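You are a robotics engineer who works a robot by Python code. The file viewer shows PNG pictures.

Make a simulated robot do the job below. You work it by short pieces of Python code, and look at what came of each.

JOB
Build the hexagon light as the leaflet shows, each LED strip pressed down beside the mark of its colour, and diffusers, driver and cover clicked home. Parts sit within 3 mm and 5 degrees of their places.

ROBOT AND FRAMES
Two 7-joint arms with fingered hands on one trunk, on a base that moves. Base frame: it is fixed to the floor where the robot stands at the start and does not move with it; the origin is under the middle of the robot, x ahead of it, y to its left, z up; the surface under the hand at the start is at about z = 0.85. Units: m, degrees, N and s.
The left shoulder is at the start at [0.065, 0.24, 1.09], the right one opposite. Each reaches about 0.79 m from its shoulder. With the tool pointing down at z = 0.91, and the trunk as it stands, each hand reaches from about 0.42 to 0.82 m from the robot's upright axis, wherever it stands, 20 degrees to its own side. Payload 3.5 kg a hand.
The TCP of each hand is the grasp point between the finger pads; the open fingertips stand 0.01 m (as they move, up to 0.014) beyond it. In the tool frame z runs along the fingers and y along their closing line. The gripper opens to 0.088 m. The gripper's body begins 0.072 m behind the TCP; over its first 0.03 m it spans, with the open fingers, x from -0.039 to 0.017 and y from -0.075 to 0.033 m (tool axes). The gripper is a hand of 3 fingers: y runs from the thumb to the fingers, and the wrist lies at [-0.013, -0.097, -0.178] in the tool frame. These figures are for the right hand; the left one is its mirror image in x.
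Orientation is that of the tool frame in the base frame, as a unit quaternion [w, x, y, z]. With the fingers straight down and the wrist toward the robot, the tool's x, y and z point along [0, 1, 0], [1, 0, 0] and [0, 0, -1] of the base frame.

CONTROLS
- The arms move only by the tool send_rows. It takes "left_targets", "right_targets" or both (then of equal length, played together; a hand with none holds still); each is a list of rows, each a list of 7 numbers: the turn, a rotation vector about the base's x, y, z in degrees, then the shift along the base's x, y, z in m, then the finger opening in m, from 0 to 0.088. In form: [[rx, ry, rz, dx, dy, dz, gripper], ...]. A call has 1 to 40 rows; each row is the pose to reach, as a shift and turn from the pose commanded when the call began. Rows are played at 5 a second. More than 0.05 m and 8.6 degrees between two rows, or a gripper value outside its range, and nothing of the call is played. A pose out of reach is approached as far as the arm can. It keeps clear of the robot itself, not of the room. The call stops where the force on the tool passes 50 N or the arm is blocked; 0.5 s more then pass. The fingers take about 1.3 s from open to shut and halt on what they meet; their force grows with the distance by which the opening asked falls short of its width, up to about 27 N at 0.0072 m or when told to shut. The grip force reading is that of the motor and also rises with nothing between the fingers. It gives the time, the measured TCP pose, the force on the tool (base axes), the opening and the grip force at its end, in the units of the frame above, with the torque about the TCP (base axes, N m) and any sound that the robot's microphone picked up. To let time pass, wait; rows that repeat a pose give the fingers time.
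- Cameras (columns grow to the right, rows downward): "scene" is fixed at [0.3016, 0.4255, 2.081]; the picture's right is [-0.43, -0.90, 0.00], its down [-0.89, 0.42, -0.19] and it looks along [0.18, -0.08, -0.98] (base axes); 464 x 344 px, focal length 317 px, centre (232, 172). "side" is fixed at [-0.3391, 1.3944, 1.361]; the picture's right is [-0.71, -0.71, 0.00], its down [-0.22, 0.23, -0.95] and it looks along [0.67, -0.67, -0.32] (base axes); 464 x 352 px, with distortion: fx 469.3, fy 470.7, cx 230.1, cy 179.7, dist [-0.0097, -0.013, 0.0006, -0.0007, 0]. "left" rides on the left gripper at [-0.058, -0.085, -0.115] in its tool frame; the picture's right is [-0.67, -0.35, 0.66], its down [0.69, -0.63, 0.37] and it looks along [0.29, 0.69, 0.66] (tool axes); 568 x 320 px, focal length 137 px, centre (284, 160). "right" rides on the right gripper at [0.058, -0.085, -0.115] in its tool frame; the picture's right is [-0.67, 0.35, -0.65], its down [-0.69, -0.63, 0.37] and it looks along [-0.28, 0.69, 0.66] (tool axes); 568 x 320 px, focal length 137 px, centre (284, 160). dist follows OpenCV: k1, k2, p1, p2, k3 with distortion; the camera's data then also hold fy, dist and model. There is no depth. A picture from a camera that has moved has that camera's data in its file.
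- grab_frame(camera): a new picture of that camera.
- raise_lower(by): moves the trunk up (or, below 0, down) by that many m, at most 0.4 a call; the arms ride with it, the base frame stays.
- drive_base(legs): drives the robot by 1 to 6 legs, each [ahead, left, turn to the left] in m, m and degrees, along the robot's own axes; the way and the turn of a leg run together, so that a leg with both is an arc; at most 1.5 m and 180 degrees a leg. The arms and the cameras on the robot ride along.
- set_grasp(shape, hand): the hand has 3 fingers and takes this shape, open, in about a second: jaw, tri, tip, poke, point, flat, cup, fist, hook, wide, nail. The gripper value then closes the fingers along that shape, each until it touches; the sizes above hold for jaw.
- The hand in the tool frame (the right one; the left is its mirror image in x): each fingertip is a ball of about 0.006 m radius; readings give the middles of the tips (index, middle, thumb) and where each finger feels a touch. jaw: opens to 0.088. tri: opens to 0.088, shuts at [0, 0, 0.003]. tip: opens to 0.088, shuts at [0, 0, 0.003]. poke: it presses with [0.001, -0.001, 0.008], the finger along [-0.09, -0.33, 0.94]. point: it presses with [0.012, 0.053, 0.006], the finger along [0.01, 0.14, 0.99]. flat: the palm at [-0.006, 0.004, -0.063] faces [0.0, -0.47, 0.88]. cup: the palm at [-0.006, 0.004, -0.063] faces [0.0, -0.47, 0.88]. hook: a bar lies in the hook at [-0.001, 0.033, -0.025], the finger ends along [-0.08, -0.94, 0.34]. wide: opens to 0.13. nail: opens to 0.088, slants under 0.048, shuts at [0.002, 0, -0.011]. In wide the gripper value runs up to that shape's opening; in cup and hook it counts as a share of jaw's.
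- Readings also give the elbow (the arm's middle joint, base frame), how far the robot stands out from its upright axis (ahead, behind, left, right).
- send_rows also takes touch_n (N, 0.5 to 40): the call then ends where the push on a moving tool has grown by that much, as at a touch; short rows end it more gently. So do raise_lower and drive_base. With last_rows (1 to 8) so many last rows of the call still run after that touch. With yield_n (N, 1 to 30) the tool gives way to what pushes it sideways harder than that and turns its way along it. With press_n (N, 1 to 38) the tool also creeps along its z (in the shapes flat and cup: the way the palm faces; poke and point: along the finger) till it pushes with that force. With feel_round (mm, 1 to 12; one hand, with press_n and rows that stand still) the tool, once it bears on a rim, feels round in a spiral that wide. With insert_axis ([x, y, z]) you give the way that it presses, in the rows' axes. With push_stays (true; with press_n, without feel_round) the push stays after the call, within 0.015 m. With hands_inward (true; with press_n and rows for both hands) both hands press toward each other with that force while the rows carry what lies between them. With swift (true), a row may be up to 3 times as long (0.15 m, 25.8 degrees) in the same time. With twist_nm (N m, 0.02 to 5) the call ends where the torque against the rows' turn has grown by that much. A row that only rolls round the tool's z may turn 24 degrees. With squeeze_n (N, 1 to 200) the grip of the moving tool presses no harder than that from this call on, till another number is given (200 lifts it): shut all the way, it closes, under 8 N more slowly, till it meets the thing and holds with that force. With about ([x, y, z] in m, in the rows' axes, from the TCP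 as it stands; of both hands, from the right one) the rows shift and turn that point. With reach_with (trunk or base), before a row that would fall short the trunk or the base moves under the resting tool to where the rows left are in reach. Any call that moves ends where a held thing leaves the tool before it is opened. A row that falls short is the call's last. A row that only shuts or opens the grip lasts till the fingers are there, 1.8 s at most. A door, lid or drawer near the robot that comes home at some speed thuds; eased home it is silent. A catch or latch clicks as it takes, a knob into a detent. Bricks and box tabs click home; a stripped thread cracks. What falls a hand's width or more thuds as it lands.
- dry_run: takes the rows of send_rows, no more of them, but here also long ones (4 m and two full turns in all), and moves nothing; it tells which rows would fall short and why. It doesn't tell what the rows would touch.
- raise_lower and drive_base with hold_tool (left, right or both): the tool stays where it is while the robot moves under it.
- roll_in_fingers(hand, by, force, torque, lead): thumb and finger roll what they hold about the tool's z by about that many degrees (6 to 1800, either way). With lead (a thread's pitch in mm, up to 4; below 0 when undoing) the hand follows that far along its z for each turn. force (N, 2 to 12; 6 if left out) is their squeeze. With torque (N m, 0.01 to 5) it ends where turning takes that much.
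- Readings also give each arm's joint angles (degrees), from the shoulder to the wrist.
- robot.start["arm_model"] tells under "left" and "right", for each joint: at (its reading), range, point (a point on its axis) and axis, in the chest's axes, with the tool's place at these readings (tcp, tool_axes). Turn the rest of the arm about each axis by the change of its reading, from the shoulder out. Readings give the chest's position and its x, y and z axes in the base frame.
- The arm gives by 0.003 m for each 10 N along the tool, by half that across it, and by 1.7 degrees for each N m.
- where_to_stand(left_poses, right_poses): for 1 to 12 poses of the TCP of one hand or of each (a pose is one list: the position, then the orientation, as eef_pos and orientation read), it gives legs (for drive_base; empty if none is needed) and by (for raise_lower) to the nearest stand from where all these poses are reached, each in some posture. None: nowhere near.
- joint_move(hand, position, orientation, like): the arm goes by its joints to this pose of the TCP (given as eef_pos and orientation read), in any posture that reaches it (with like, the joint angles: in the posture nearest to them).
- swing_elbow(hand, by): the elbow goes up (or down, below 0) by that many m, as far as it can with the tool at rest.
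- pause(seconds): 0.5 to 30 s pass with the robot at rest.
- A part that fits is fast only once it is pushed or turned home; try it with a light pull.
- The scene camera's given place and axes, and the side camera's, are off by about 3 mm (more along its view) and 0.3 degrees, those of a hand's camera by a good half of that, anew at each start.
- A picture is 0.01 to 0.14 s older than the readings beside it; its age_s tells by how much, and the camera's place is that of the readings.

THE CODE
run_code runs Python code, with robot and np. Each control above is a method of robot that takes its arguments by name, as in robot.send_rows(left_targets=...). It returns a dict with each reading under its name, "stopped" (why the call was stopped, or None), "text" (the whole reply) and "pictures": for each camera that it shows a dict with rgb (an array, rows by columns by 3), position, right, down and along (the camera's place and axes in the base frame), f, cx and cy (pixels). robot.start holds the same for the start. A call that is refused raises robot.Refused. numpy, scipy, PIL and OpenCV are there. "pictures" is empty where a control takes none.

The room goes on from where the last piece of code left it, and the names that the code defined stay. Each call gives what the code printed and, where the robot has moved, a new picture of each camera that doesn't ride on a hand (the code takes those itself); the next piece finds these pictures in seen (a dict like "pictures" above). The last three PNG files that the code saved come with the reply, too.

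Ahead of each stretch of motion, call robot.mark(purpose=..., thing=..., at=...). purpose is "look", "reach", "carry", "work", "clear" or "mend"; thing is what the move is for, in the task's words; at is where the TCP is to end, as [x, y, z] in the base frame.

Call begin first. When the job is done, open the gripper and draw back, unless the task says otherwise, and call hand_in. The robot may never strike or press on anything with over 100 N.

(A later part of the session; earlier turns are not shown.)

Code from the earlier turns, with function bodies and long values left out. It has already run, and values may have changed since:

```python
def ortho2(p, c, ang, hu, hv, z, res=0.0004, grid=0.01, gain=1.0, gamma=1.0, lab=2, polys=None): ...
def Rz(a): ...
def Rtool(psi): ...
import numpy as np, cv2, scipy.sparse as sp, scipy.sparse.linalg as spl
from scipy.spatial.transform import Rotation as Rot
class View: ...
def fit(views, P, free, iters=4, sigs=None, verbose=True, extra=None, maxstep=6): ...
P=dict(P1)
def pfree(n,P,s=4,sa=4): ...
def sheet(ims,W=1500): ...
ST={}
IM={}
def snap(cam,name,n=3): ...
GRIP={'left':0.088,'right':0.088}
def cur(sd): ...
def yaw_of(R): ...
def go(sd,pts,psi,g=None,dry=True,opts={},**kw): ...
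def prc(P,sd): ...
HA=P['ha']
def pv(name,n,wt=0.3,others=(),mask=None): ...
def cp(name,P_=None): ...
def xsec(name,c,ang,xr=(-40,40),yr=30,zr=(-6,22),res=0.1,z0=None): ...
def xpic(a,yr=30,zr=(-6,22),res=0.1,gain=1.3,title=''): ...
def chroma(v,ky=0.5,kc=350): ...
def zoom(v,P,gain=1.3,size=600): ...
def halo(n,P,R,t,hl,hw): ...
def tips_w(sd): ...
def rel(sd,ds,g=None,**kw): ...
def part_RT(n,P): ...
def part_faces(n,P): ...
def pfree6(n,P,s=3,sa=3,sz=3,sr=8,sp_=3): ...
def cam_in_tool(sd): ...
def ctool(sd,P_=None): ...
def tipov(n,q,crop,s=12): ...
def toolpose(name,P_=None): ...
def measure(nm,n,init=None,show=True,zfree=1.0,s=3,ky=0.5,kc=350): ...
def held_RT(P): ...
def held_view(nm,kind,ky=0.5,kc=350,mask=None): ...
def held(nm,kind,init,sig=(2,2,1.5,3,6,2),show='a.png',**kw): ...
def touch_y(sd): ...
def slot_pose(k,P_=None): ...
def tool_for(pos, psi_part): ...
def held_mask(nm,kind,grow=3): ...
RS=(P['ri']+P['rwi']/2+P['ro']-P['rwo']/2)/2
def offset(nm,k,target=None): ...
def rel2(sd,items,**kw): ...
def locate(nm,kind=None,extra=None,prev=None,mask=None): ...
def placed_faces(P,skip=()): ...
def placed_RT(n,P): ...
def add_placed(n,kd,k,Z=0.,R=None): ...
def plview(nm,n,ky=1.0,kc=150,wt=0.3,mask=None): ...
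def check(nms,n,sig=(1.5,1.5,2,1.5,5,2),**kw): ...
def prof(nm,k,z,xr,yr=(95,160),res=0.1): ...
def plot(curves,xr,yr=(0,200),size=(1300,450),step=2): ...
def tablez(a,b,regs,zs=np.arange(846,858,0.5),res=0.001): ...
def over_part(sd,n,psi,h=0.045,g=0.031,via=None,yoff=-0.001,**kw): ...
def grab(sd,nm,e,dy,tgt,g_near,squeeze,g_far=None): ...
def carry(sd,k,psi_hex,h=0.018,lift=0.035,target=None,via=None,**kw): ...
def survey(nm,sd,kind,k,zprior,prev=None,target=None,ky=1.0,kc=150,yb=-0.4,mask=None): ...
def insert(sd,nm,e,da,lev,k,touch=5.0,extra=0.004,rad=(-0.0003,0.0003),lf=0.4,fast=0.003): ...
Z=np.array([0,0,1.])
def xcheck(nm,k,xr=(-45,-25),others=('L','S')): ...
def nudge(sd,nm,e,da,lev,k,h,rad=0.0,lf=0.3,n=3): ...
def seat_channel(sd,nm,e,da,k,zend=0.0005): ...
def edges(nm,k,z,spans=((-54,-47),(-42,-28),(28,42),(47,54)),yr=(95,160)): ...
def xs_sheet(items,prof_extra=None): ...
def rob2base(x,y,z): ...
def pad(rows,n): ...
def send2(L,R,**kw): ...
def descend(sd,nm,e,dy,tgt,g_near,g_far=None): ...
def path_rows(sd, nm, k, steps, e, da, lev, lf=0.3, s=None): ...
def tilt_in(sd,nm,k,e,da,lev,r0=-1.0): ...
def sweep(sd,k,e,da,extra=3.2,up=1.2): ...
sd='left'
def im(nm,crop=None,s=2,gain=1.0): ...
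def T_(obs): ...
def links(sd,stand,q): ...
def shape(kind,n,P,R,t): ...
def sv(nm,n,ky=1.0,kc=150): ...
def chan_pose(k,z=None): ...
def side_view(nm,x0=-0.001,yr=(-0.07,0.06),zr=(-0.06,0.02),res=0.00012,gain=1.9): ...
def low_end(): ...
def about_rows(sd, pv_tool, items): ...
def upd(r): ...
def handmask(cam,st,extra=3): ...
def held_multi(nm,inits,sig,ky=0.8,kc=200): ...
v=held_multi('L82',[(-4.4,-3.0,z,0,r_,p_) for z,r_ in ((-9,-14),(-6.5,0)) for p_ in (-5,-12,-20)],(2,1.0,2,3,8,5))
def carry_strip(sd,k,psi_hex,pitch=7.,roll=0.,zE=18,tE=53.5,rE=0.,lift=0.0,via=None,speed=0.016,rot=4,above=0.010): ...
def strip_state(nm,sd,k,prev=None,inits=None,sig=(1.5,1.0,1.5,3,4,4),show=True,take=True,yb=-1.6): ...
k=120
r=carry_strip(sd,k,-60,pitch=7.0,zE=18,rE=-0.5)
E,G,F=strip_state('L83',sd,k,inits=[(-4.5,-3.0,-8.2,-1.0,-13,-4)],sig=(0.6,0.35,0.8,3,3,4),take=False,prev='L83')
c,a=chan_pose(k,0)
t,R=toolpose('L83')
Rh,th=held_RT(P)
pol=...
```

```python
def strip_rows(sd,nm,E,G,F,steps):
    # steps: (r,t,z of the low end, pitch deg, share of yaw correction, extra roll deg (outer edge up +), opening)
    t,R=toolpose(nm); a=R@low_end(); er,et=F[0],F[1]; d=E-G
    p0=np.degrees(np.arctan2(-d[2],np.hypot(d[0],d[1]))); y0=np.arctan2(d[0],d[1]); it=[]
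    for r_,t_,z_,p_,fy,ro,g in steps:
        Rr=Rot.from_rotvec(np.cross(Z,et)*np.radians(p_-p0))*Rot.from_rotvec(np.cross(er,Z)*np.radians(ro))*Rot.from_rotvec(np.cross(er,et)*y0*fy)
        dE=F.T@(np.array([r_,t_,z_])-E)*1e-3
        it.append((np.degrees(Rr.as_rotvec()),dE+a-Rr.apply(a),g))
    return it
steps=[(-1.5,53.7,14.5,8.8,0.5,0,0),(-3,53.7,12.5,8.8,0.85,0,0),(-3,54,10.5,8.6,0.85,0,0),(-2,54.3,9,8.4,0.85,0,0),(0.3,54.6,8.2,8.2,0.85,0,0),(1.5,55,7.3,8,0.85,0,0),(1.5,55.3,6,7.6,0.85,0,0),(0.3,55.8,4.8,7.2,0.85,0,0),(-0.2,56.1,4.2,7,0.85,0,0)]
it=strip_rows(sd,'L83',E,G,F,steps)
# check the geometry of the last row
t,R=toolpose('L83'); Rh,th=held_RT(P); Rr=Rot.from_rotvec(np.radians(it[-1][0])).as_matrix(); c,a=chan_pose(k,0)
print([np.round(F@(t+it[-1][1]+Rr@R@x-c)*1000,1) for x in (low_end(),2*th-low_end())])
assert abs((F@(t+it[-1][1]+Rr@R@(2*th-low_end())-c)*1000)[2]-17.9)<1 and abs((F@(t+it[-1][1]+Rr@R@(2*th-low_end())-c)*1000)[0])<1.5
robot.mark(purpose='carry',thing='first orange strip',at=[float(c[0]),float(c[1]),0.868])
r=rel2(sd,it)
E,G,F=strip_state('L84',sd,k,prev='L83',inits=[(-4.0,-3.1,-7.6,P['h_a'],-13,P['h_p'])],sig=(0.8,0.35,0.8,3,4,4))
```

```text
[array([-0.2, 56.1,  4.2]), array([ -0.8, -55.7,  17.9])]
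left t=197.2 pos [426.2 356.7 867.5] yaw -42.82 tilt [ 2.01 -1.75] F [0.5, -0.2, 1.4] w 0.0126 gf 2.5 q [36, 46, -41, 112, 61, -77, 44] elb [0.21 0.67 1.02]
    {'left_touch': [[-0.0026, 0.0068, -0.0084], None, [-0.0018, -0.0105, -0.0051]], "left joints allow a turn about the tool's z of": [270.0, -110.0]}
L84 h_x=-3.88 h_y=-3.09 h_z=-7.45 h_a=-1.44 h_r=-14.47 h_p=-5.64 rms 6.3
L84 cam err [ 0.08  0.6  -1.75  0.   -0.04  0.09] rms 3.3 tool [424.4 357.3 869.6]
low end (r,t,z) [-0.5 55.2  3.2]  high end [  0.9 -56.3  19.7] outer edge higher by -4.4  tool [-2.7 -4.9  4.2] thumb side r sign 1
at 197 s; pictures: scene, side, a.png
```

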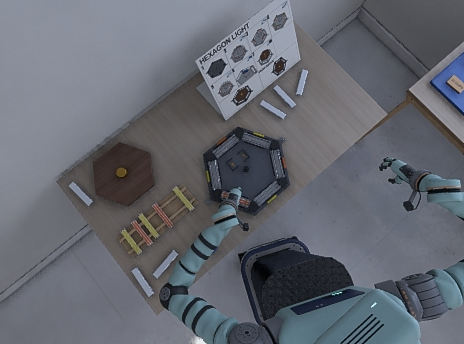

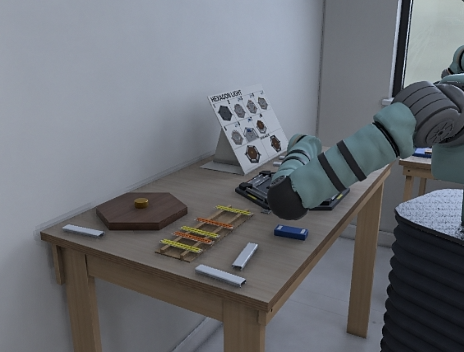

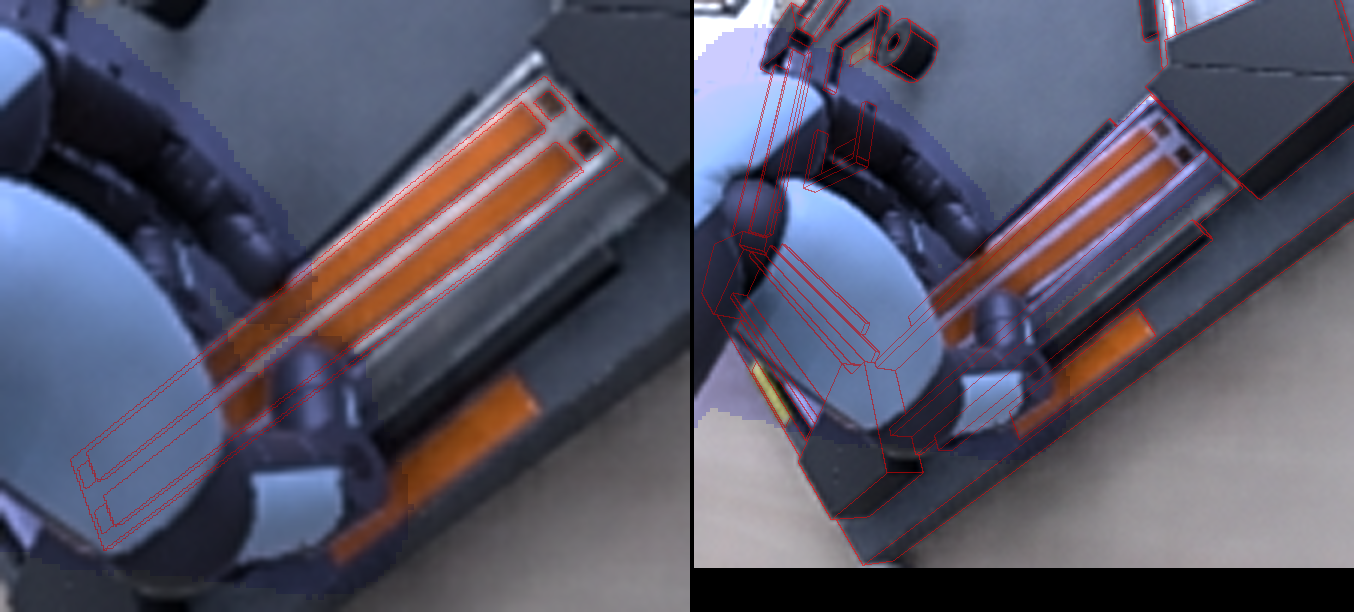

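```python
d=F.T@np.array([-0.2,1.6,-0.4])*1e-3
r=rel(sd,[d*0.7,d,d,d,d,d+Z*0.004,d+Z*0.012],g=[0,0,0,0.02,0.025,0.025,0.025])
add_placed('s120','S',120,Z=P['ct'],R=RS+P['c120_x'])
snap(sd,'L85'); v=locate('L85',extra=placed_faces,prev='L84')
Ph,vs=check(['L85'],'s120',sig=(1.5,1.5,1.5,1.5,6,2),ky=0.8,kc=200)
sheet([zoom(vs[0],Ph,1.5,size=750),im('L85',(255,130,360,225),7,1.6)]).save('a.png')
```

```text
left t=199.7 pos [424.8 355.5 879.2] yaw -42.82 tilt [ 2.12 -1.7 ] F [0.4, 0.5, -0.8] w 0.0249 gf 0.1 q [36, 46, -41, 114, 62, -79, 46] elb [0.22 0.67 1.02]
    {"left joints allow a turn about the tool's z of": [270.0, -100.0]}
L85 cam err [ 1.55  1.11 -0.7   0.02  0.1   0.  ] rms 3.3 tool [423.1 355.4 879.4]
s120_x=-0.28(0.46)  s120_y=0.06(0.25)  s120_z=0.28(0.65)  s120_a=0.30(0.70)  s120_r=-0.64(1.41)  s120_p=-0.07(1.04)
at 200 s; pictures: scene, side, a.png
```

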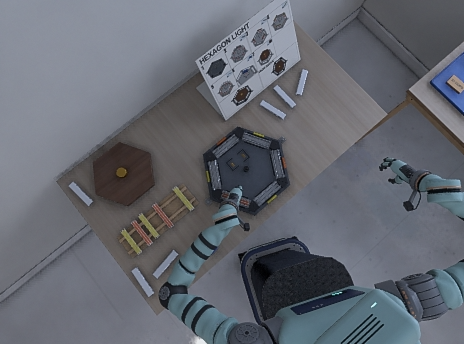

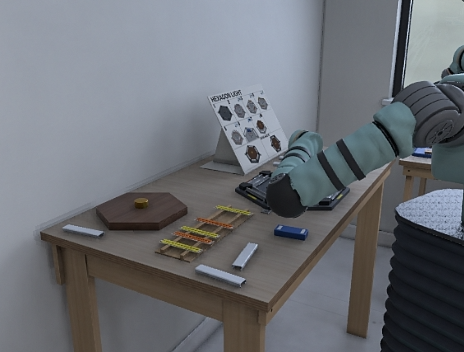

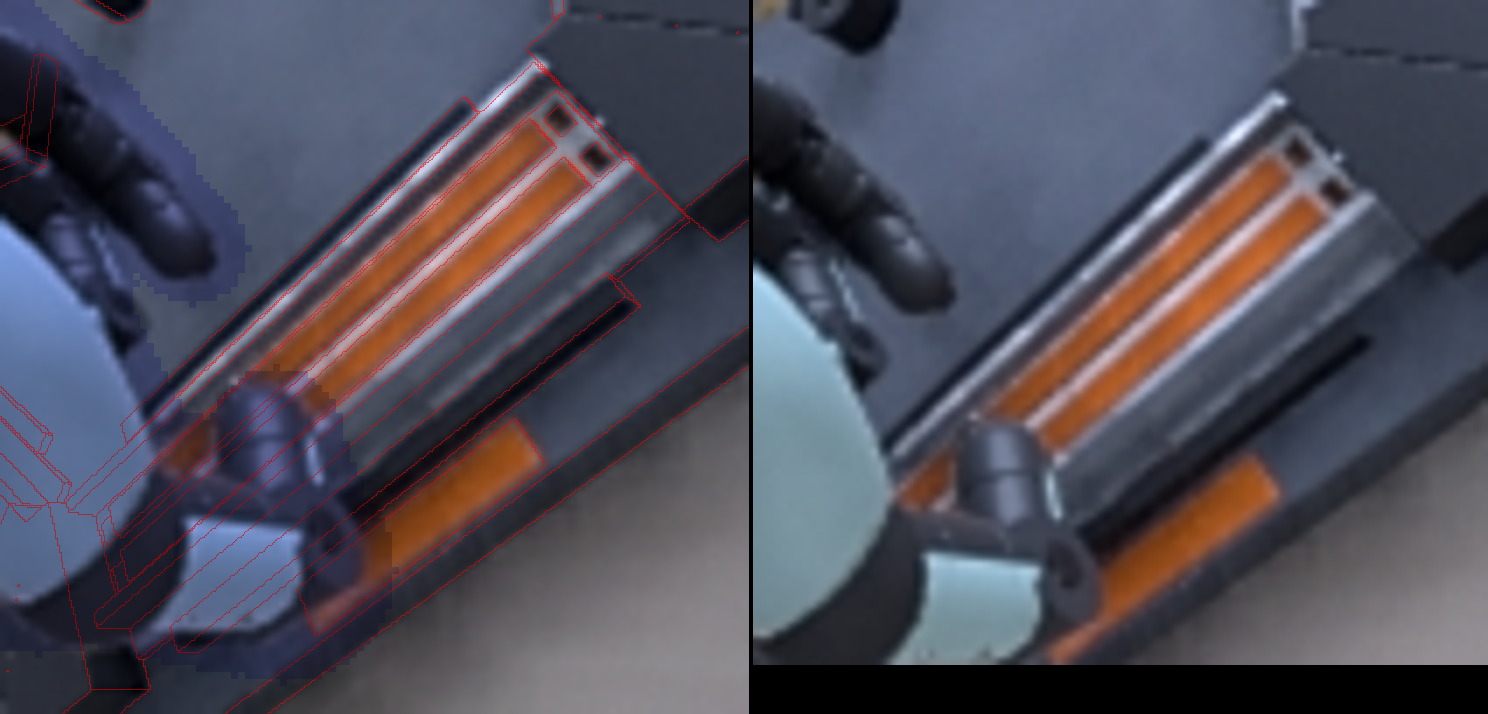

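```python
c,a=chan_pose(k,0)
robot.mark(purpose='work',thing='first orange strip',at=[float(c[0]),float(c[1]),0.877])
r=upd(robot.set_grasp(shape='jaw',hand='left')); GRIP[sd]=0.088
OFF=np.array([0.0012,0.0018,0.0023])   # touch readings minus camera-derived tool coordinates (left)
def thumb_over(sd,nm,k,psi_hex,s=0.0,h=0.012,g=0.028,up=0.0,ths=None):
    # thumb ball bottom h above the plate, over the channel's middle line
    c,a=chan_pose(k,0); t,R=toolpose(nm); Rt=Rtool(HA+psi_hex); sg=1 if sd=='left' else -1
    th=np.array([0,-(g/2+0.0062),0.0033+0.006])-OFF*[sg,1,1]
    tgt=c+Rt[:,0]*s+Z*h-Rt@th
    return tgt-t,np.degrees(Rot.from_matrix(Rt@R.T).as_rotvec())
d,rv=thumb_over(sd,'L85',k,-60,h=0.013)
print(np.round(d*1000,1),np.round(rv,1))
r=rel2(sd,[(rv*0.3,d*[0.1,0.1,0]+Z*0.008,0.075),(rv*0.6,d*[0.4,0.4,0]+Z*0.011,0.058),(rv,d*[0.8,0.8,0]+Z*0.011,0.04),(rv,d*[1,1,0]+Z*0.009,0.028),(rv,d,0.028)])
print(ST['left_fingertips'],ST.get('left_touch'))
snap(sd,'L86'); v=locate('L86',extra=placed_faces)
def thumb_at(sd,nm,k):
    c,a=chan_pose(k,0); t,R=toolpose(nm); sg=1 if sd=='left' else -1
    return [np.round(Rz(a).T@(t+R@(np.array(T)-OFF*[sg,1,1])-c)*1000,1) for T in IM[nm]['st'][sd+'_fingertips']]
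print(thumb_at(sd,'L86',k))
im('L86',(245,130,360,225),7,1.6).save('a.png')
```

```text
[ 12.4 -14.4   6. ] [-2.1  1.9 -2.2]
left t=202.1 pos [436.9 339.9 884.9] yaw -44.46 tilt [0. 0.] F [-0.9, 0.1, 0.5] w 0.0307 gf 2.4 q [39, 45, -41, 109, 67, -77, 42] elb [0.23 0.66 1.03]
    {"left joints allow a turn about the tool's z of": [260.0, -110.0]}
[[-0.0048, 0.0202, 0.0034], [0.0085, 0.0216, 0.0032], [-0.0006, -0.0233, 0.0022]] None
L86 cam err [-0.23 -1.07 -0.5   0.06 -0.02 -0.04] rms 3.5 tool [435.3 340.7 886.5]
[array([-40.6,   5. ,  19.9]), array([-41.9,  -8.3,  20.2]), array([ 2.9,  1.1, 21.1])]
at 202 s; pictures: scene, side, a.png
```

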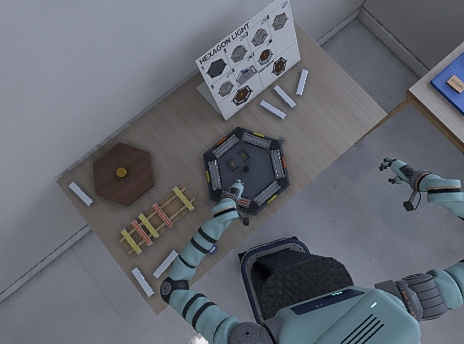

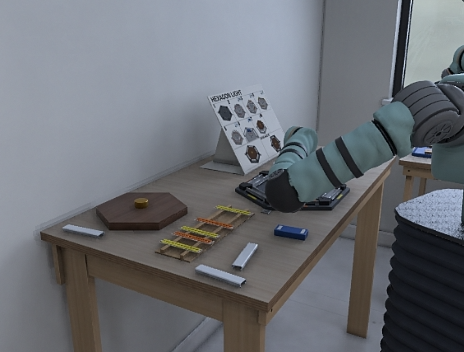

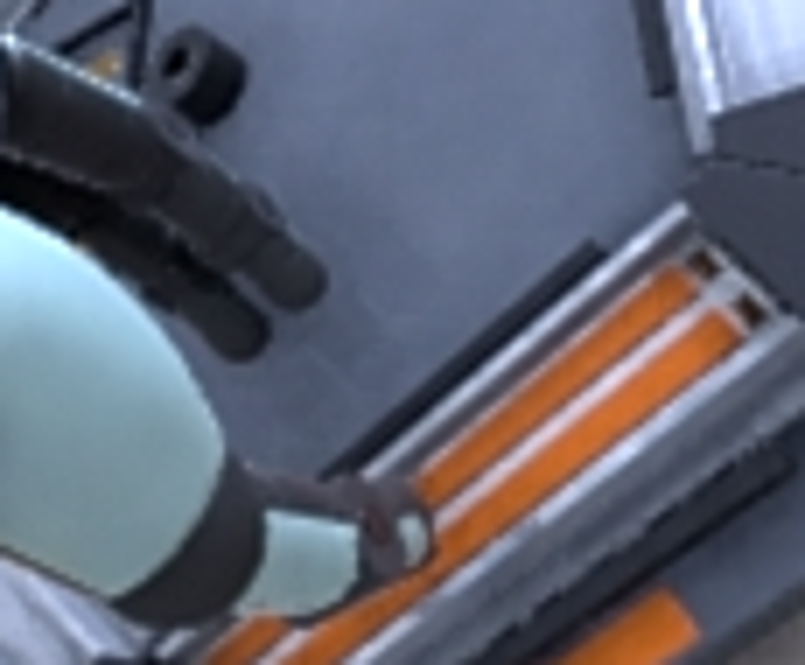

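```python
_,R=cur(sd); er=Rz(HA+k)[:,0]; rv=-5*R[:,0]; TH=np.array([-0.0006,-0.021,0.003])
r=rel2(sd,about_rows(sd,TH,[(rv*0.6,-er*0.001-Z*0.004,0.028),(rv,-er*0.0016-Z*0.0075,0.028)]))
r=rel(sd,[Z*0]*7,press_n=15,insert_axis=[0,0,-1])
print(r['text'][-250:]); print(ST['left_fingertips'],ST.get('left_touch'))
snap(sd,'L87'); v=locate('L87',extra=placed_faces,prev='L86'); print(thumb_at(sd,'L87',k))
im('L87',(245,130,360,225),7,1.6).save('a.png')
```

```text
left t=203.0 pos [437.8 340.8 880. ] yaw -45.03 tilt [-3.58 -3.34] F [0.5, 0.5, 0.5] w 0.0275 gf 0.1 q [36, 45, -39, 110, 61, -70, 38] elb [0.21 0.67 1.02]
    {'left_touch': [None, None, [-0.0022, -0.0233, 0.0097]], "left joints allow a turn about the tool's z of": [260.0, -110.0]}
left t=204.9 pos [439.4 339.2 878.6] yaw -45.28 tilt [-3.42 -3.14] F [-0.7, 2.0, 15.7] w 0.0279 gf 0.0 q [36, 45, -39, 110, 62, -70, 38] elb [0.21 0.67 1.01]
    {'left_mean force': [-1.1, 1.53, 12.96], 'left_touch': [None, None, [-0.003, -0.0226, 0.01]], 'right_mean force': [-0.11, 0.23, -0.04], "left joints allow a turn about the tool's z of": [260.0, -110.0], 'heard': 'snap'}
 [-0.271, 0.184]
robot x, y, heading: [-0.0575, 0.2824, -8.3]
stands out: [0.533, 0.254, 0.494, 0.609]
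chest position: [-0.0622, 0.2816, 1.1947]
chest axes: [[0.9855, -0.1436, -0.0906], [0.1443, 0.9895, 0.0008], [0.0895, -0.0139, 0.9959]]
heard: snap
[[-0.0051, 0.0203, 0.0039], [0.0085, 0.0202, 0.0036], [0.0002, -0.0213, 0.0018]] [None, None, [-0.003, -0.0226, 0.01]]
L87 cam err [ 0.35 -0.4  -0.97  0.07 -0.04  0.1 ] rms 3.3 tool [436.4 339.7 879.7]
[array([-42.2,   5.4,  14.1]), array([-42.1,  -8.2,  14.4]), array([-0.6, -0. , 12.9])]
at 205 s; pictures: scene, side, a.png
```

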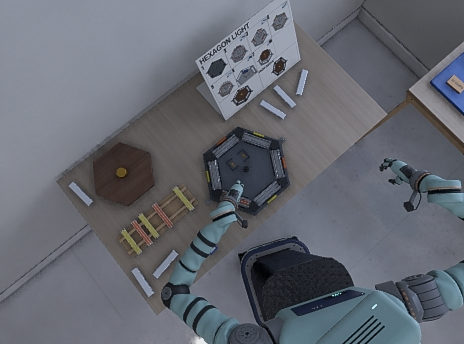

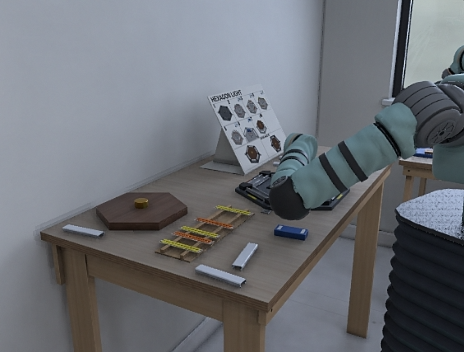

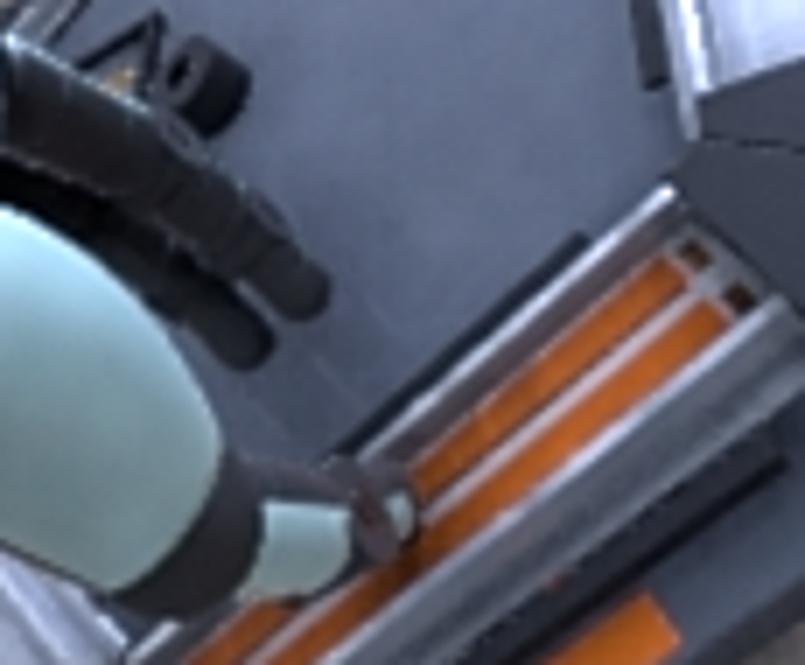

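```python
def over_strip(sd,n,h=0.028,g=0.027,via=[],zt_=0.915):
    R_,t_=part_RT(n,P); psi=P[n+'_a']-90; t=t_+Z*h+Rtool(psi)@np.array([0.001,0.002,0])
    p,_=cur(sd)
    return go(sd,[[p[0],p[1],zt_]]+[[*v[:2],zt_] for v in via]+[[*(t+(p-t)*0.04)[:2],zt_],t],psi,g,rspan=(0.08,0.9),round_=0.025)
def rack_fit(nm,n,others,take=True,szs=1.5):
    if take: snap(sd,nm)
    ns=[n]+list(others); vs=[]; fr={}
    for m in ns:
        try: v=sv(nm,m,0.8,200)
        except Exception as ex: continue
        vs.append(v); fr.update(pfree(m,P,3,1.5))
    fr['sz']=(0.4,P['sz'],szs)
    Pz,sds=fit(vs,P,fr,6,sigs=[1.6,1.2,0.8],verbose=False); prc(Pz,sds); print([round(v.rms,1) for v in vs])
    t,R=toolpose(nm); Rp,tp=part_RT(n,Pz); e=R.T@(tp-t); dy=(Pz[n+'_a']-90-yaw_of(R)+90)%180-90
    print(nm,'tool',np.round(t*1000,1),'part in tool',np.round(e*1000,1),'dyaw %.2f'%dy,[ (m,np.round(R.T@(part_RT(m,Pz)[1]-t)*1000,1).tolist()) for m in others])
    sheet([zoom(v,Pz,1.3,520) for v in vs],1500).save('a.png')
    return Pz,e,dy
robot.mark(purpose='reach',thing='second orange strip',at=[P['O2_x']*1e-3,P['O2_y']*1e-3,0.868])
r=over_strip(sd,'O2')
Pz,e,dy=rack_fit('L88','O2',['Y2','Y1'])
```

```text
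left t=207.4 pos [483.5 633.8 886.3] yaw -74.37 tilt [-0.42 -0.29] F [-0.5, -0.5, -0.4] w 0.0271 gf 0.2 q [31, 66, -23, 71, 130, -85, -47] elb [0.18 0.75 1.09]
    {"left joints allow a turn about the tool's z of": [190.0, -150.0]}
O2_x=482.73(0.25)  O2_y=633.81(0.30)  O2_a=15.03(0.24)  Y2_x=469.86(0.12)  Y2_y=696.91(0.07)  Y2_a=15.06(0.05)  Y1_x=509.03(0.90)  Y1_y=535.43(1.26)  Y1_a=14.71(1.16)  sz=10.73(0.39)
[4.9, 4.6, 5.3]
L88 tool [482.1 633.2 886.4] part in tool [ 0.8 -0.6 21.2] dyaw -0.55 [('Y2', [5.3, -64.8, 20.6]), ('Y1', [-0.3, 101.2, 22.1])]
at 207 s; pictures: scene, side, a.png
```

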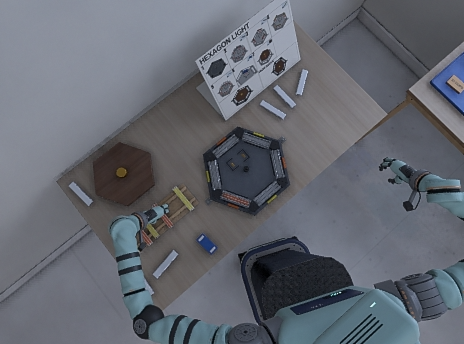

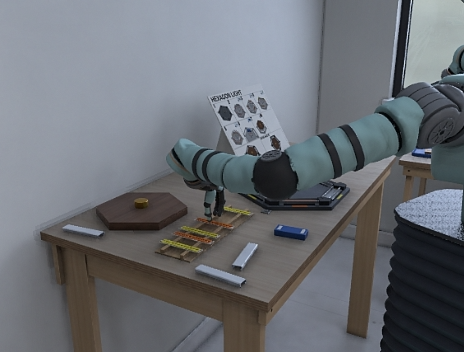

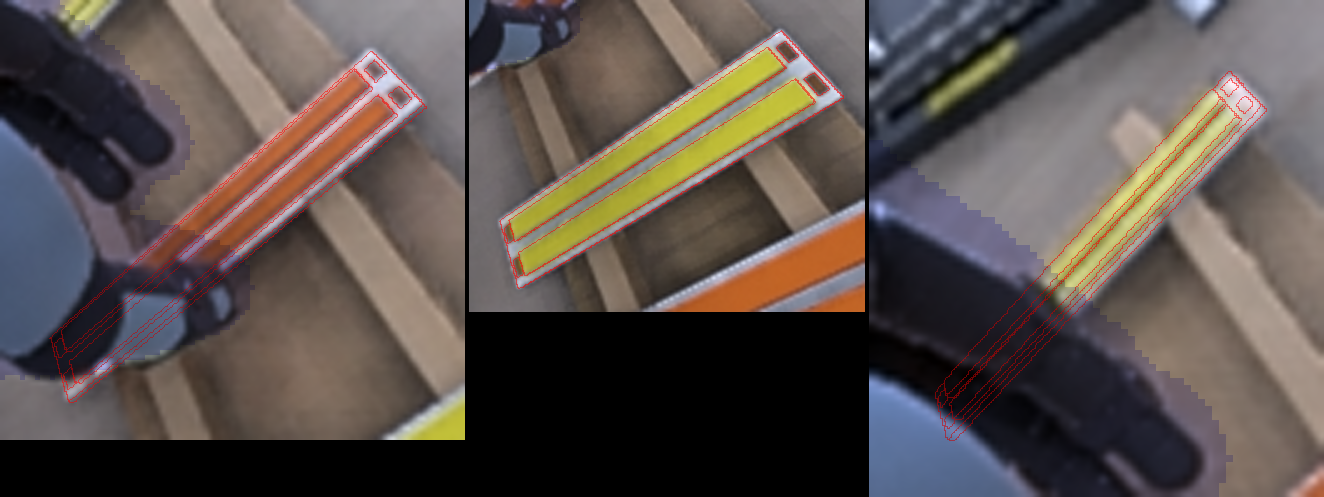

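```python
for m in ('O2','Y2'):
    for s_ in 'xya': P[m+'_'+s_]=Pz[m+'_'+s_]
e88,dy88=e,dy
P.update(O1_x=496.3,O1_y=585.7,O1_a=15.0,O1_z=0.,O1_p=0.,O1_r=0.)
_=rack_fit('L59','O1',['O2'],take=False)
GRIP[sd]=0.026
r=descend(sd,'L88',e88,dy88,(-0.5,-1.5,2.7),0.026)
Pz,e,dy=rack_fit('L89','O2',['Y2'])
print(ST['left_fingertips'],ST.get('left_touch'))
```

```text
O1_x=496.44(0.23)  O1_y=585.33(0.31)  O1_a=15.10(0.24)  O2_x=483.40(0.11)  O2_y=633.66(0.12)  O2_a=15.02(0.06)  sz=11.35(0.36)
[5.0, 5.3]
L59 tool [500.1 586.5 871.1] part in tool [-3.8  0.1  5.3] dyaw -0.12 [('O2', [-3.7, -49.9, 5.1])]
left t=208.5 pos [484.8 630.8 867.8] yaw -74.94 tilt [0.21 0.14] F [0.4, 0.1, 0.2] w 0.0264 gf 0.0 q [32, 64, -24, 68, 128, -85, -48] elb [0.19 0.74 1.08]
    {"left joints allow a turn about the tool's z of": [190.0, -160.0]}
O2_x=483.40(0.22)  O2_y=634.38(0.27)  O2_a=14.94(0.23)  Y2_x=470.57(0.10)  Y2_y=697.45(0.06)  Y2_a=14.99(0.05)  sz=11.85(0.31)
[4.8, 4.6]
L89 tool [484.5 632.8 870. ] part in tool [-0.7 -1.8  3.7] dyaw -0.12 [('Y2', [3.3, -66.1, 3.9])]
[[-0.0051, 0.0192, 0.004], [0.0085, 0.0191, 0.0029], [-0.0001, -0.0199, 0.0029]] None
at 208 s; pictures: scene, side, a.png
```

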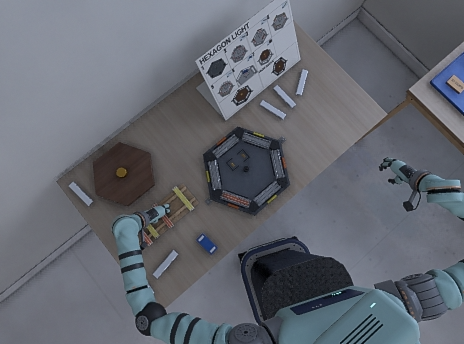

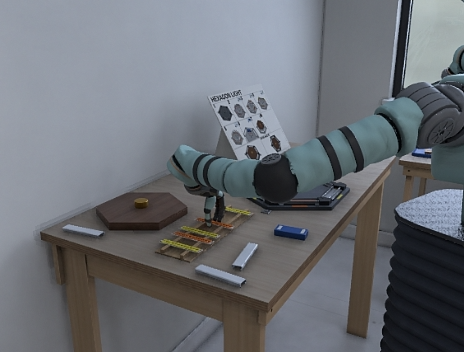

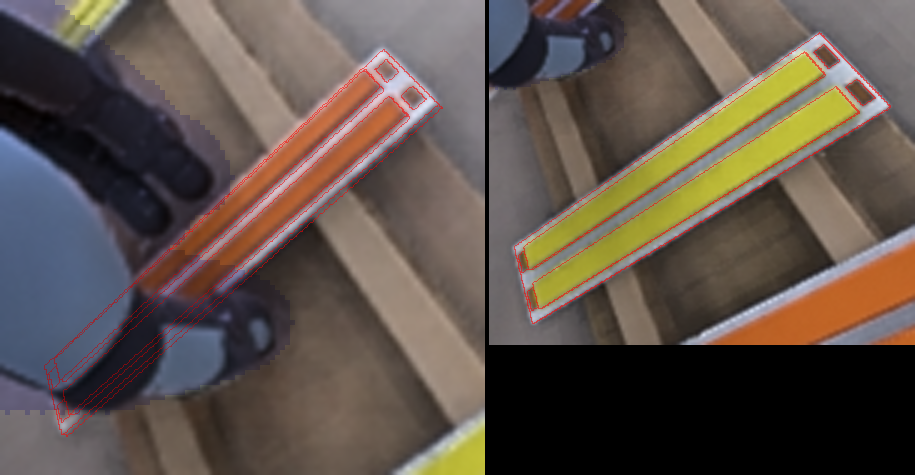

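```python
r=rel(sd,[-Z*0.0005]*3,g=[0.026,0,0],squeeze_n=3)
print(ST['left_fingertips'],ST.get('left_touch'))
robot.mark(purpose='carry',thing='second orange strip',at=[*slot_pose(240)[0][:2],0.88])
r=rel(sd,[Z*0.002,Z*0.006,Z*0.011,Z*0.015])
print(ST['left_fingertips'],ST.get('left_touch'))
snap(sd,'L90')
v=held_multi('L90',[(-0.7,touch_y(sd)-1.8,3.2,a_,0,0) for a_ in (0,4)],(1.5,0.6,1.0,3,5,3)); zoom(v,P,1.4,650).save('a.png')
```

```text
left t=209.8 pos [484.4 633.1 868. ] yaw -74.94 tilt [0.31 0.27] F [-0.3, 0.1, 0.3] w 0.0158 gf 3.3 q [32, 64, -24, 68, 128, -85, -48] elb [0.19 0.74 1.08]
    {'left_mean force': [-0.11, -0.05, 0.33], 'left_touch': [[-0.0052, 0.0067, 0.0033], [0.01, 0.0089, 0.0031], [0.0005, -0.0104, 0.0022]], 'right_mean force': [-0.36, 0.17, 0.11], "left joints allow a turn about the tool's z of": [190.0, -160.0]}
[[-0.0049, 0.0117, 0.0026], [0.0104, 0.0119, 0.0029], [0.0002, -0.0165, 0.0025]] [[-0.0052, 0.0067, 0.0033], [0.01, 0.0089, 0.0031], [0.0005, -0.0104, 0.0022]]
left t=211.0 pos [485.5 632.1 882.7] yaw -74.94 tilt [0.31 0.27] F [0.7, 0.2, 0.1] w 0.0157 gf 2.7 q [32, 65, -24, 70, 129, -86, -47] elb [0.19 0.75 1.09]
    {'left_touch': [[-0.004, 0.0069, 0.0029], [0.0091, 0.0059, 0.0024], [0.0002, -0.0104, 0.0021]], "left joints allow a turn about the tool's z of": [190.0, -160.0]}
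[[-0.0049, 0.0117, 0.0026], [0.0104, 0.0119, 0.0029], [0.0002, -0.0165, 0.0025]] [[-0.004, 0.0069, 0.0029], [0.0091, 0.0059, 0.0024], [0.0002, -0.0104, 0.0021]]
L90 h_x=-0.77 h_y=-3.44 h_z=2.02 h_a=-1.37 h_r=-0.02 h_p=-0.63 rms 4.3
at 211 s; pictures: scene, side, a.png
```

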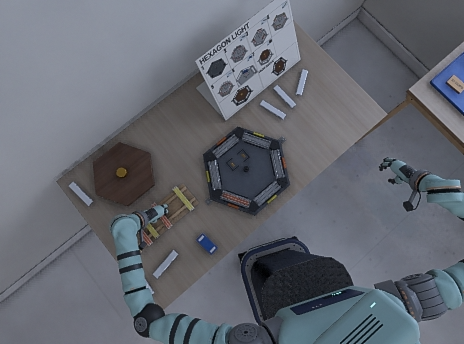

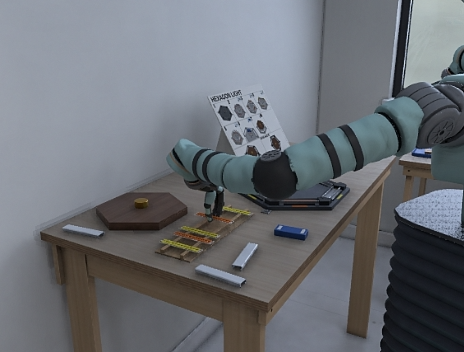

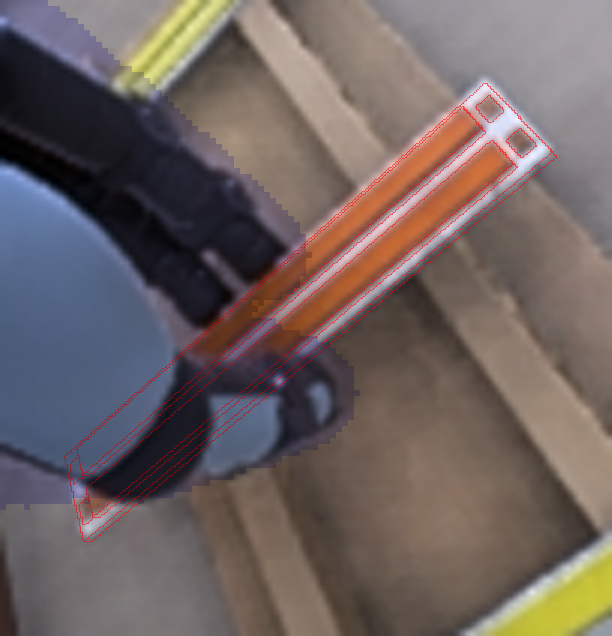

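```python
k=240
r=carry_strip(sd,k,-120,pitch=10.0,roll=-9,zE=17,tE=53.5,rE=0.,lift=0.022,speed=0.026,rot=4,above=0.012)
if not r['stopped']: E,G,F=strip_state('L91',sd,k,inits=[(-0.8,-3.6,2.3,P['h_a'],0,P['h_p'])],sig=(0.8,0.5,0.6,3,3,3))
```

```text
high end above low end by 19.5 mm
left t=216.1 pos [476.6 142.2 894.2] yaw -105.43 tilt [-11.1   -6.61] F [0.3, -0.5, 0.5] w 0.0157 gf 3.4 q [63, 15, -42, 59, 104, -73, -44] elb [0.29 0.48 1.06]
    {'left_touch': [[-0.0056, 0.007, 0.0026], [0.011, 0.0069, 0.0037], [-0.0001, -0.011, 0.0013]], "left joints allow a turn about the tool's z of": [30.0, -130.0]}
L91 h_x=-0.76 h_y=-3.43 h_z=2.13 h_a=-2.00 h_r=0.23 h_p=0.51 rms 4.7
L91 cam err [ 0.36 -1.46 -0.14  0.06  0.   -0.04] rms 3.9 tool [473.6 143.3 896.8]
low end (r,t,z) [-0.1 56.1 19.9]  high end [  2.2 -55.2  37.3] outer edge higher by 2.7  tool [ 4.1  0.1 31.3] thumb side r sign -1
at 216 s; pictures: scene, side, a.png
```

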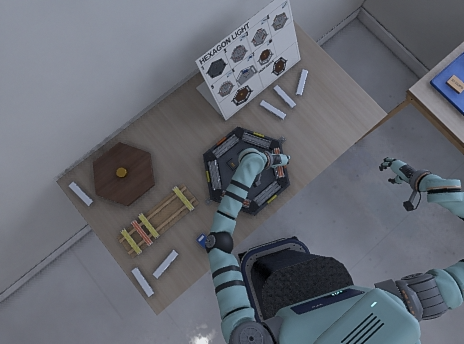

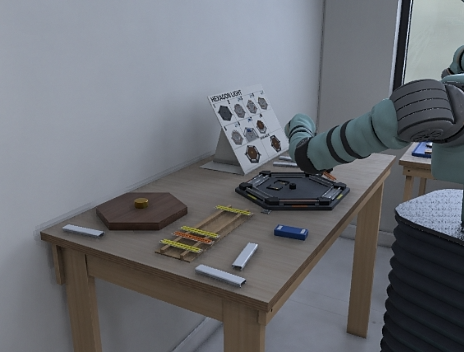

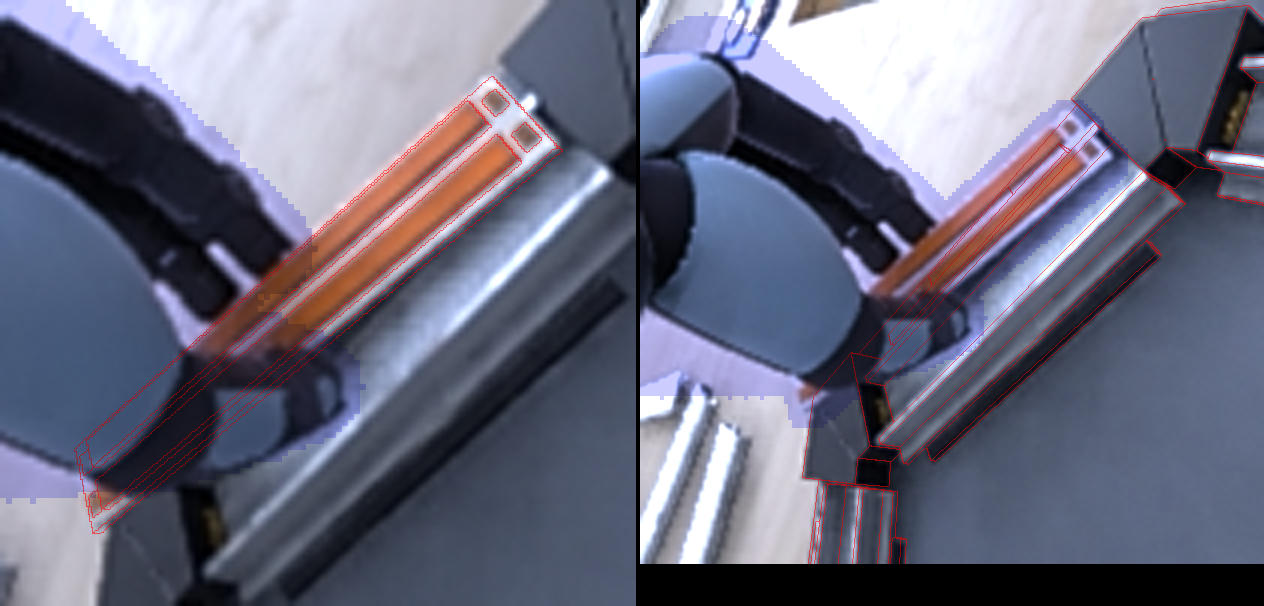

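```python
def strip_rows(sd,nm,E,G,F,steps):
    # steps: (r,t,z of the low end, pitch deg, share of yaw correction, share of roll removed, opening)
    t,R=toolpose(nm); Rh,th=held_RT(P); a=R@low_end(); er,et=F[0],F[1]; d=E-G
    p0=np.degrees(np.arctan2(-d[2],np.hypot(d[0],d[1]))); y0=np.arctan2(d[0],d[1]); it=[]
    ax=R@Rh[:,0]; w=R@Rh[:,1]; ro=-np.arcsin(w[2]/np.cross(ax,w)[2])
    for r_,t_,z_,p_,fy,fro,g in steps:
        Rr=Rot.from_rotvec(np.cross(Z,et)*np.radians(p_-p0))*Rot.from_rotvec(np.cross(er,et)*y0*fy)*Rot.from_rotvec(ax*ro*fro)
        dE=F.T@(np.array([r_,t_,z_])-E)*1e-3
        it.append((np.degrees(Rr.as_rotvec()),dE+a-Rr.apply(a),g))
    return it
def strip_in(sd,nm,k,E,G,F):
    t,R=toolpose(nm); Rh,th=held_RT(P); w=F@R@Rh[:,1]; sg=np.sign(w[0]*w[2])
    steps=[(sg*1.6,54.5,min(E[2]-1.5,15),10,0.6,0,0),(sg*2,54.5,11.8,10.3,1,0,0),(sg*2,54.5,9.7,10.5,1,0,0),(sg*0.4,54.7,9,10.5,1,0,0),(-sg*1.2,55,8.4,10.5,1,0,0),(-sg*1.3,55.3,6.8,10.5,1,0.3,0),(-sg*0.5,55.9,5.2,10.5,1,0.7,0),(0,56.4,4.0,10.5,1,1,0)]
    it=strip_rows(sd,nm,E,G,F,steps); Rr=Rot.from_rotvec(np.radians(it[-1][0])).as_matrix(); c,a=chan_pose(k,0)
    hi=F@(t+it[-1][1]+Rr@R@(2*th-low_end())-c)*1000; wz=(Rr@R@Rh[:,1])[2]*18
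    print('sigma',sg,'planned high end',np.round(hi,1),'roll left %.2f'%wz); assert abs(hi[0])<0.6 and abs(wz)<0.4
    rows=[[*map(float,r_),*map(float,d),float(g)] for r_,d,g in it]
    assert 'every row is in reach' in robot.dry_run(**{sd+'_targets':rows})['text']
    return rel2(sd,it)
r=strip_in(sd,'L91',k,E,G,F)
E,G,F=strip_state('L92',sd,k,prev='L91',inits=[(-0.8,-3.5,2.2,P['h_a'],0,P['h_p'])],sig=(0.8,0.5,0.6,3,3,3))
```

```text
sigma 1.0 planned high end [ -0.  -54.4  24.5] roll left 0.03
left t=218.1 pos [475.1 144.2 880.7] yaw -103.10 tilt [ -3.19 -10.72] F [0.6, -1.6, 2.3] w 0.0157 gf 3.2 q [64, 15, -47, 61, 95, -71, -36] elb [0.3  0.48 1.06]
    {'left_touch': [[-0.0048, 0.0078, 0.0047], [0.0102, 0.0064, 0.003], [-0.0006, -0.0105, 0.0022]], "left joints allow a turn about the tool's z of": [30.0, -120.0]}
L92 h_x=-0.61 h_y=-3.34 h_z=2.01 h_a=-1.51 h_r=-0.20 h_p=0.12 rms 7.1
L92 cam err [-0.15 -2.36 -1.41  0.07  0.1  -0.07] rms 3.3 tool [473.2 145.2 882.4]
low end (r,t,z) [-0.6 56.5  4.1]  high end [ -1.3 -54.1  25.6] outer edge higher by 0.2  tool [ 2.4  0.9 17. ] thumb side r sign -1
at 218 s; pictures: scene, side, a.png
```

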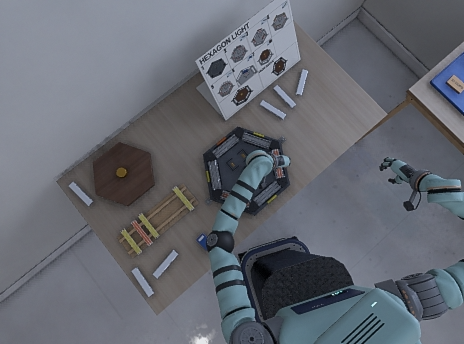

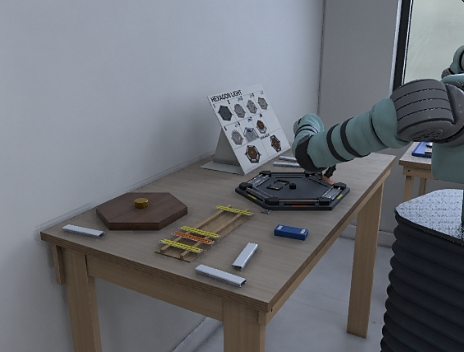

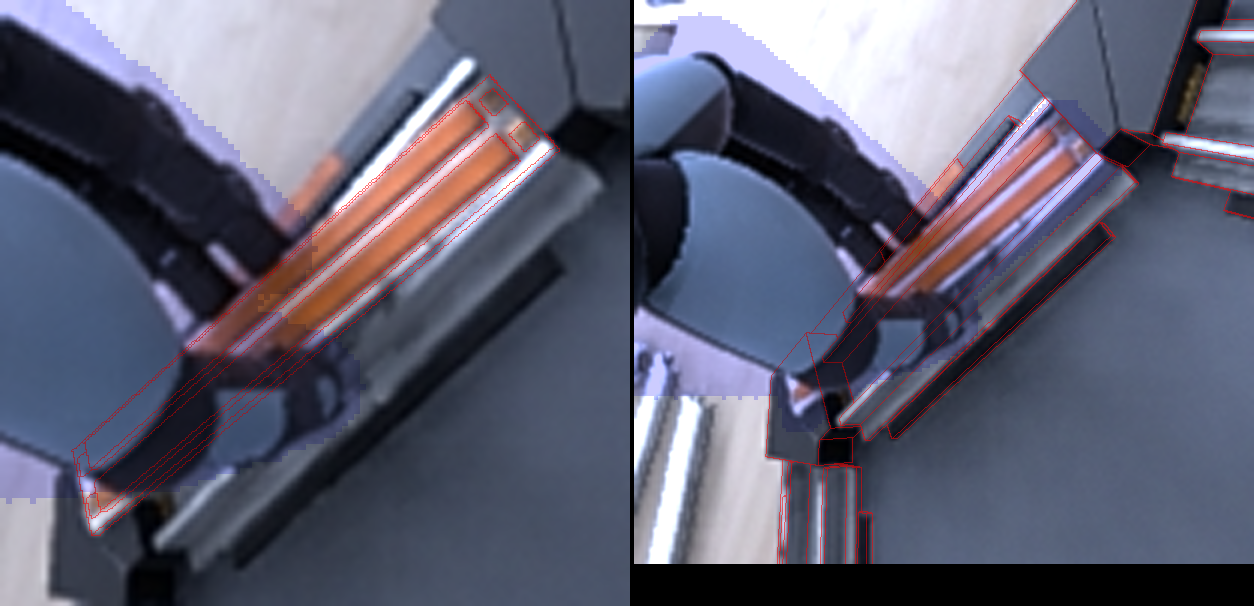

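```python
def thumb_target(sd,nm,k,psi_hex,h=17.5,g=0.028,tilt=-4):
    c,a=chan_pose(k,0); t,R=toolpose(nm); R0=Rtool(HA+psi_hex); sg=1 if sd=='left' else -1
    Rt=Rot.from_rotvec(R0[:,0]*np.radians(tilt)).as_matrix()@R0
    th=np.array([0,-(g/2+0.0072),0.0028])-OFF*[sg,1,1]
    return c+Z*h*1e-3-Rt@th-t,np.degrees(Rot.from_matrix(Rt@R.T).as_rotvec())
def release_strip(sd,nm,k,psi_hex,E,G,F):
    d0=F.T@np.array([np.clip(-(E[0]+G[0])/2*0.7,-1.2,1.2),np.clip(56.6-E[1],-1,2),0.3])*1e-3; z=np.zeros(3)
    d,rv=thumb_target(sd,nm,k,psi_hex); up=max(d[2],0)+0.003
    it=[(z,d0,0.0),(z,d0,0.022),(z,d0,0.028),(rv*0.2,d0+Z*0.005,0.028),(rv*0.6,d0+(d-d0)*[0.4,0.4,0]+Z*up,0.028),(rv,d*[0.85,0.85,0]+Z*up,0.028),(rv,d,0.028)]
    return rel2(sd,it)
def strip_check(nm,k,prev=None):
    n='s%d'%k; add_placed(n,'S',k,Z=P['ct'],R=RS+P['c%d_x'%k])
    snap(sd,nm); v=locate(nm,extra=placed_faces,prev=prev)
    Ph,vs=check([nm],n,sig=(1.5,1.5,1.5,1.5,6,2),ky=0.8,kc=200); print('rms %.1f'%vs[0].rms,'tips',thumb_at(sd,nm,k))
    b=vs[0].box; sheet([zoom(vs[0],Ph,1.5,size=700),im(nm,b,max(3,int(700/max(b[2]-b[0],b[3]-b[1]))),1.6)]).save('a.png'); return Ph
robot.mark(purpose='work',thing='second orange strip',at=[*chan_pose(k)[0][:2],0.878])
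r=release_strip(sd,'L92',k,-120,E,G,F)
Ph=strip_check('L93',k,prev='L92')
```

```text
left t=220.7 pos [472.2 123.2 883.2] yaw -104.61 tilt [-4.04  0.98] F [-0.4, 0.6, -0.3] w 0.0268 gf 0.0 q [71, 6, -43, 38, 109, -80, -43] elb [0.3  0.42 1.08]
    {"left joints allow a turn about the tool's z of": [0.0, -150.0]}
L93 cam err [ 0.15 -1.99 -1.41  0.25  0.21 -0.23] rms 3.1 tool [469.  124.6 884.3]
s240_x=0.12(0.32)  s240_y=0.25(0.32)  s240_z=-0.70(0.49)  s240_a=0.23(0.40)  s240_r=-3.52(2.22)  s240_p=-0.43(0.61)
rms 6.5 tips [array([42.1, -5.3, 18.5]), array([41.9,  8.9, 19.7]), array([ 2. , -1. , 16.4])]
at 221 s; pictures: scene, side, a.png
```

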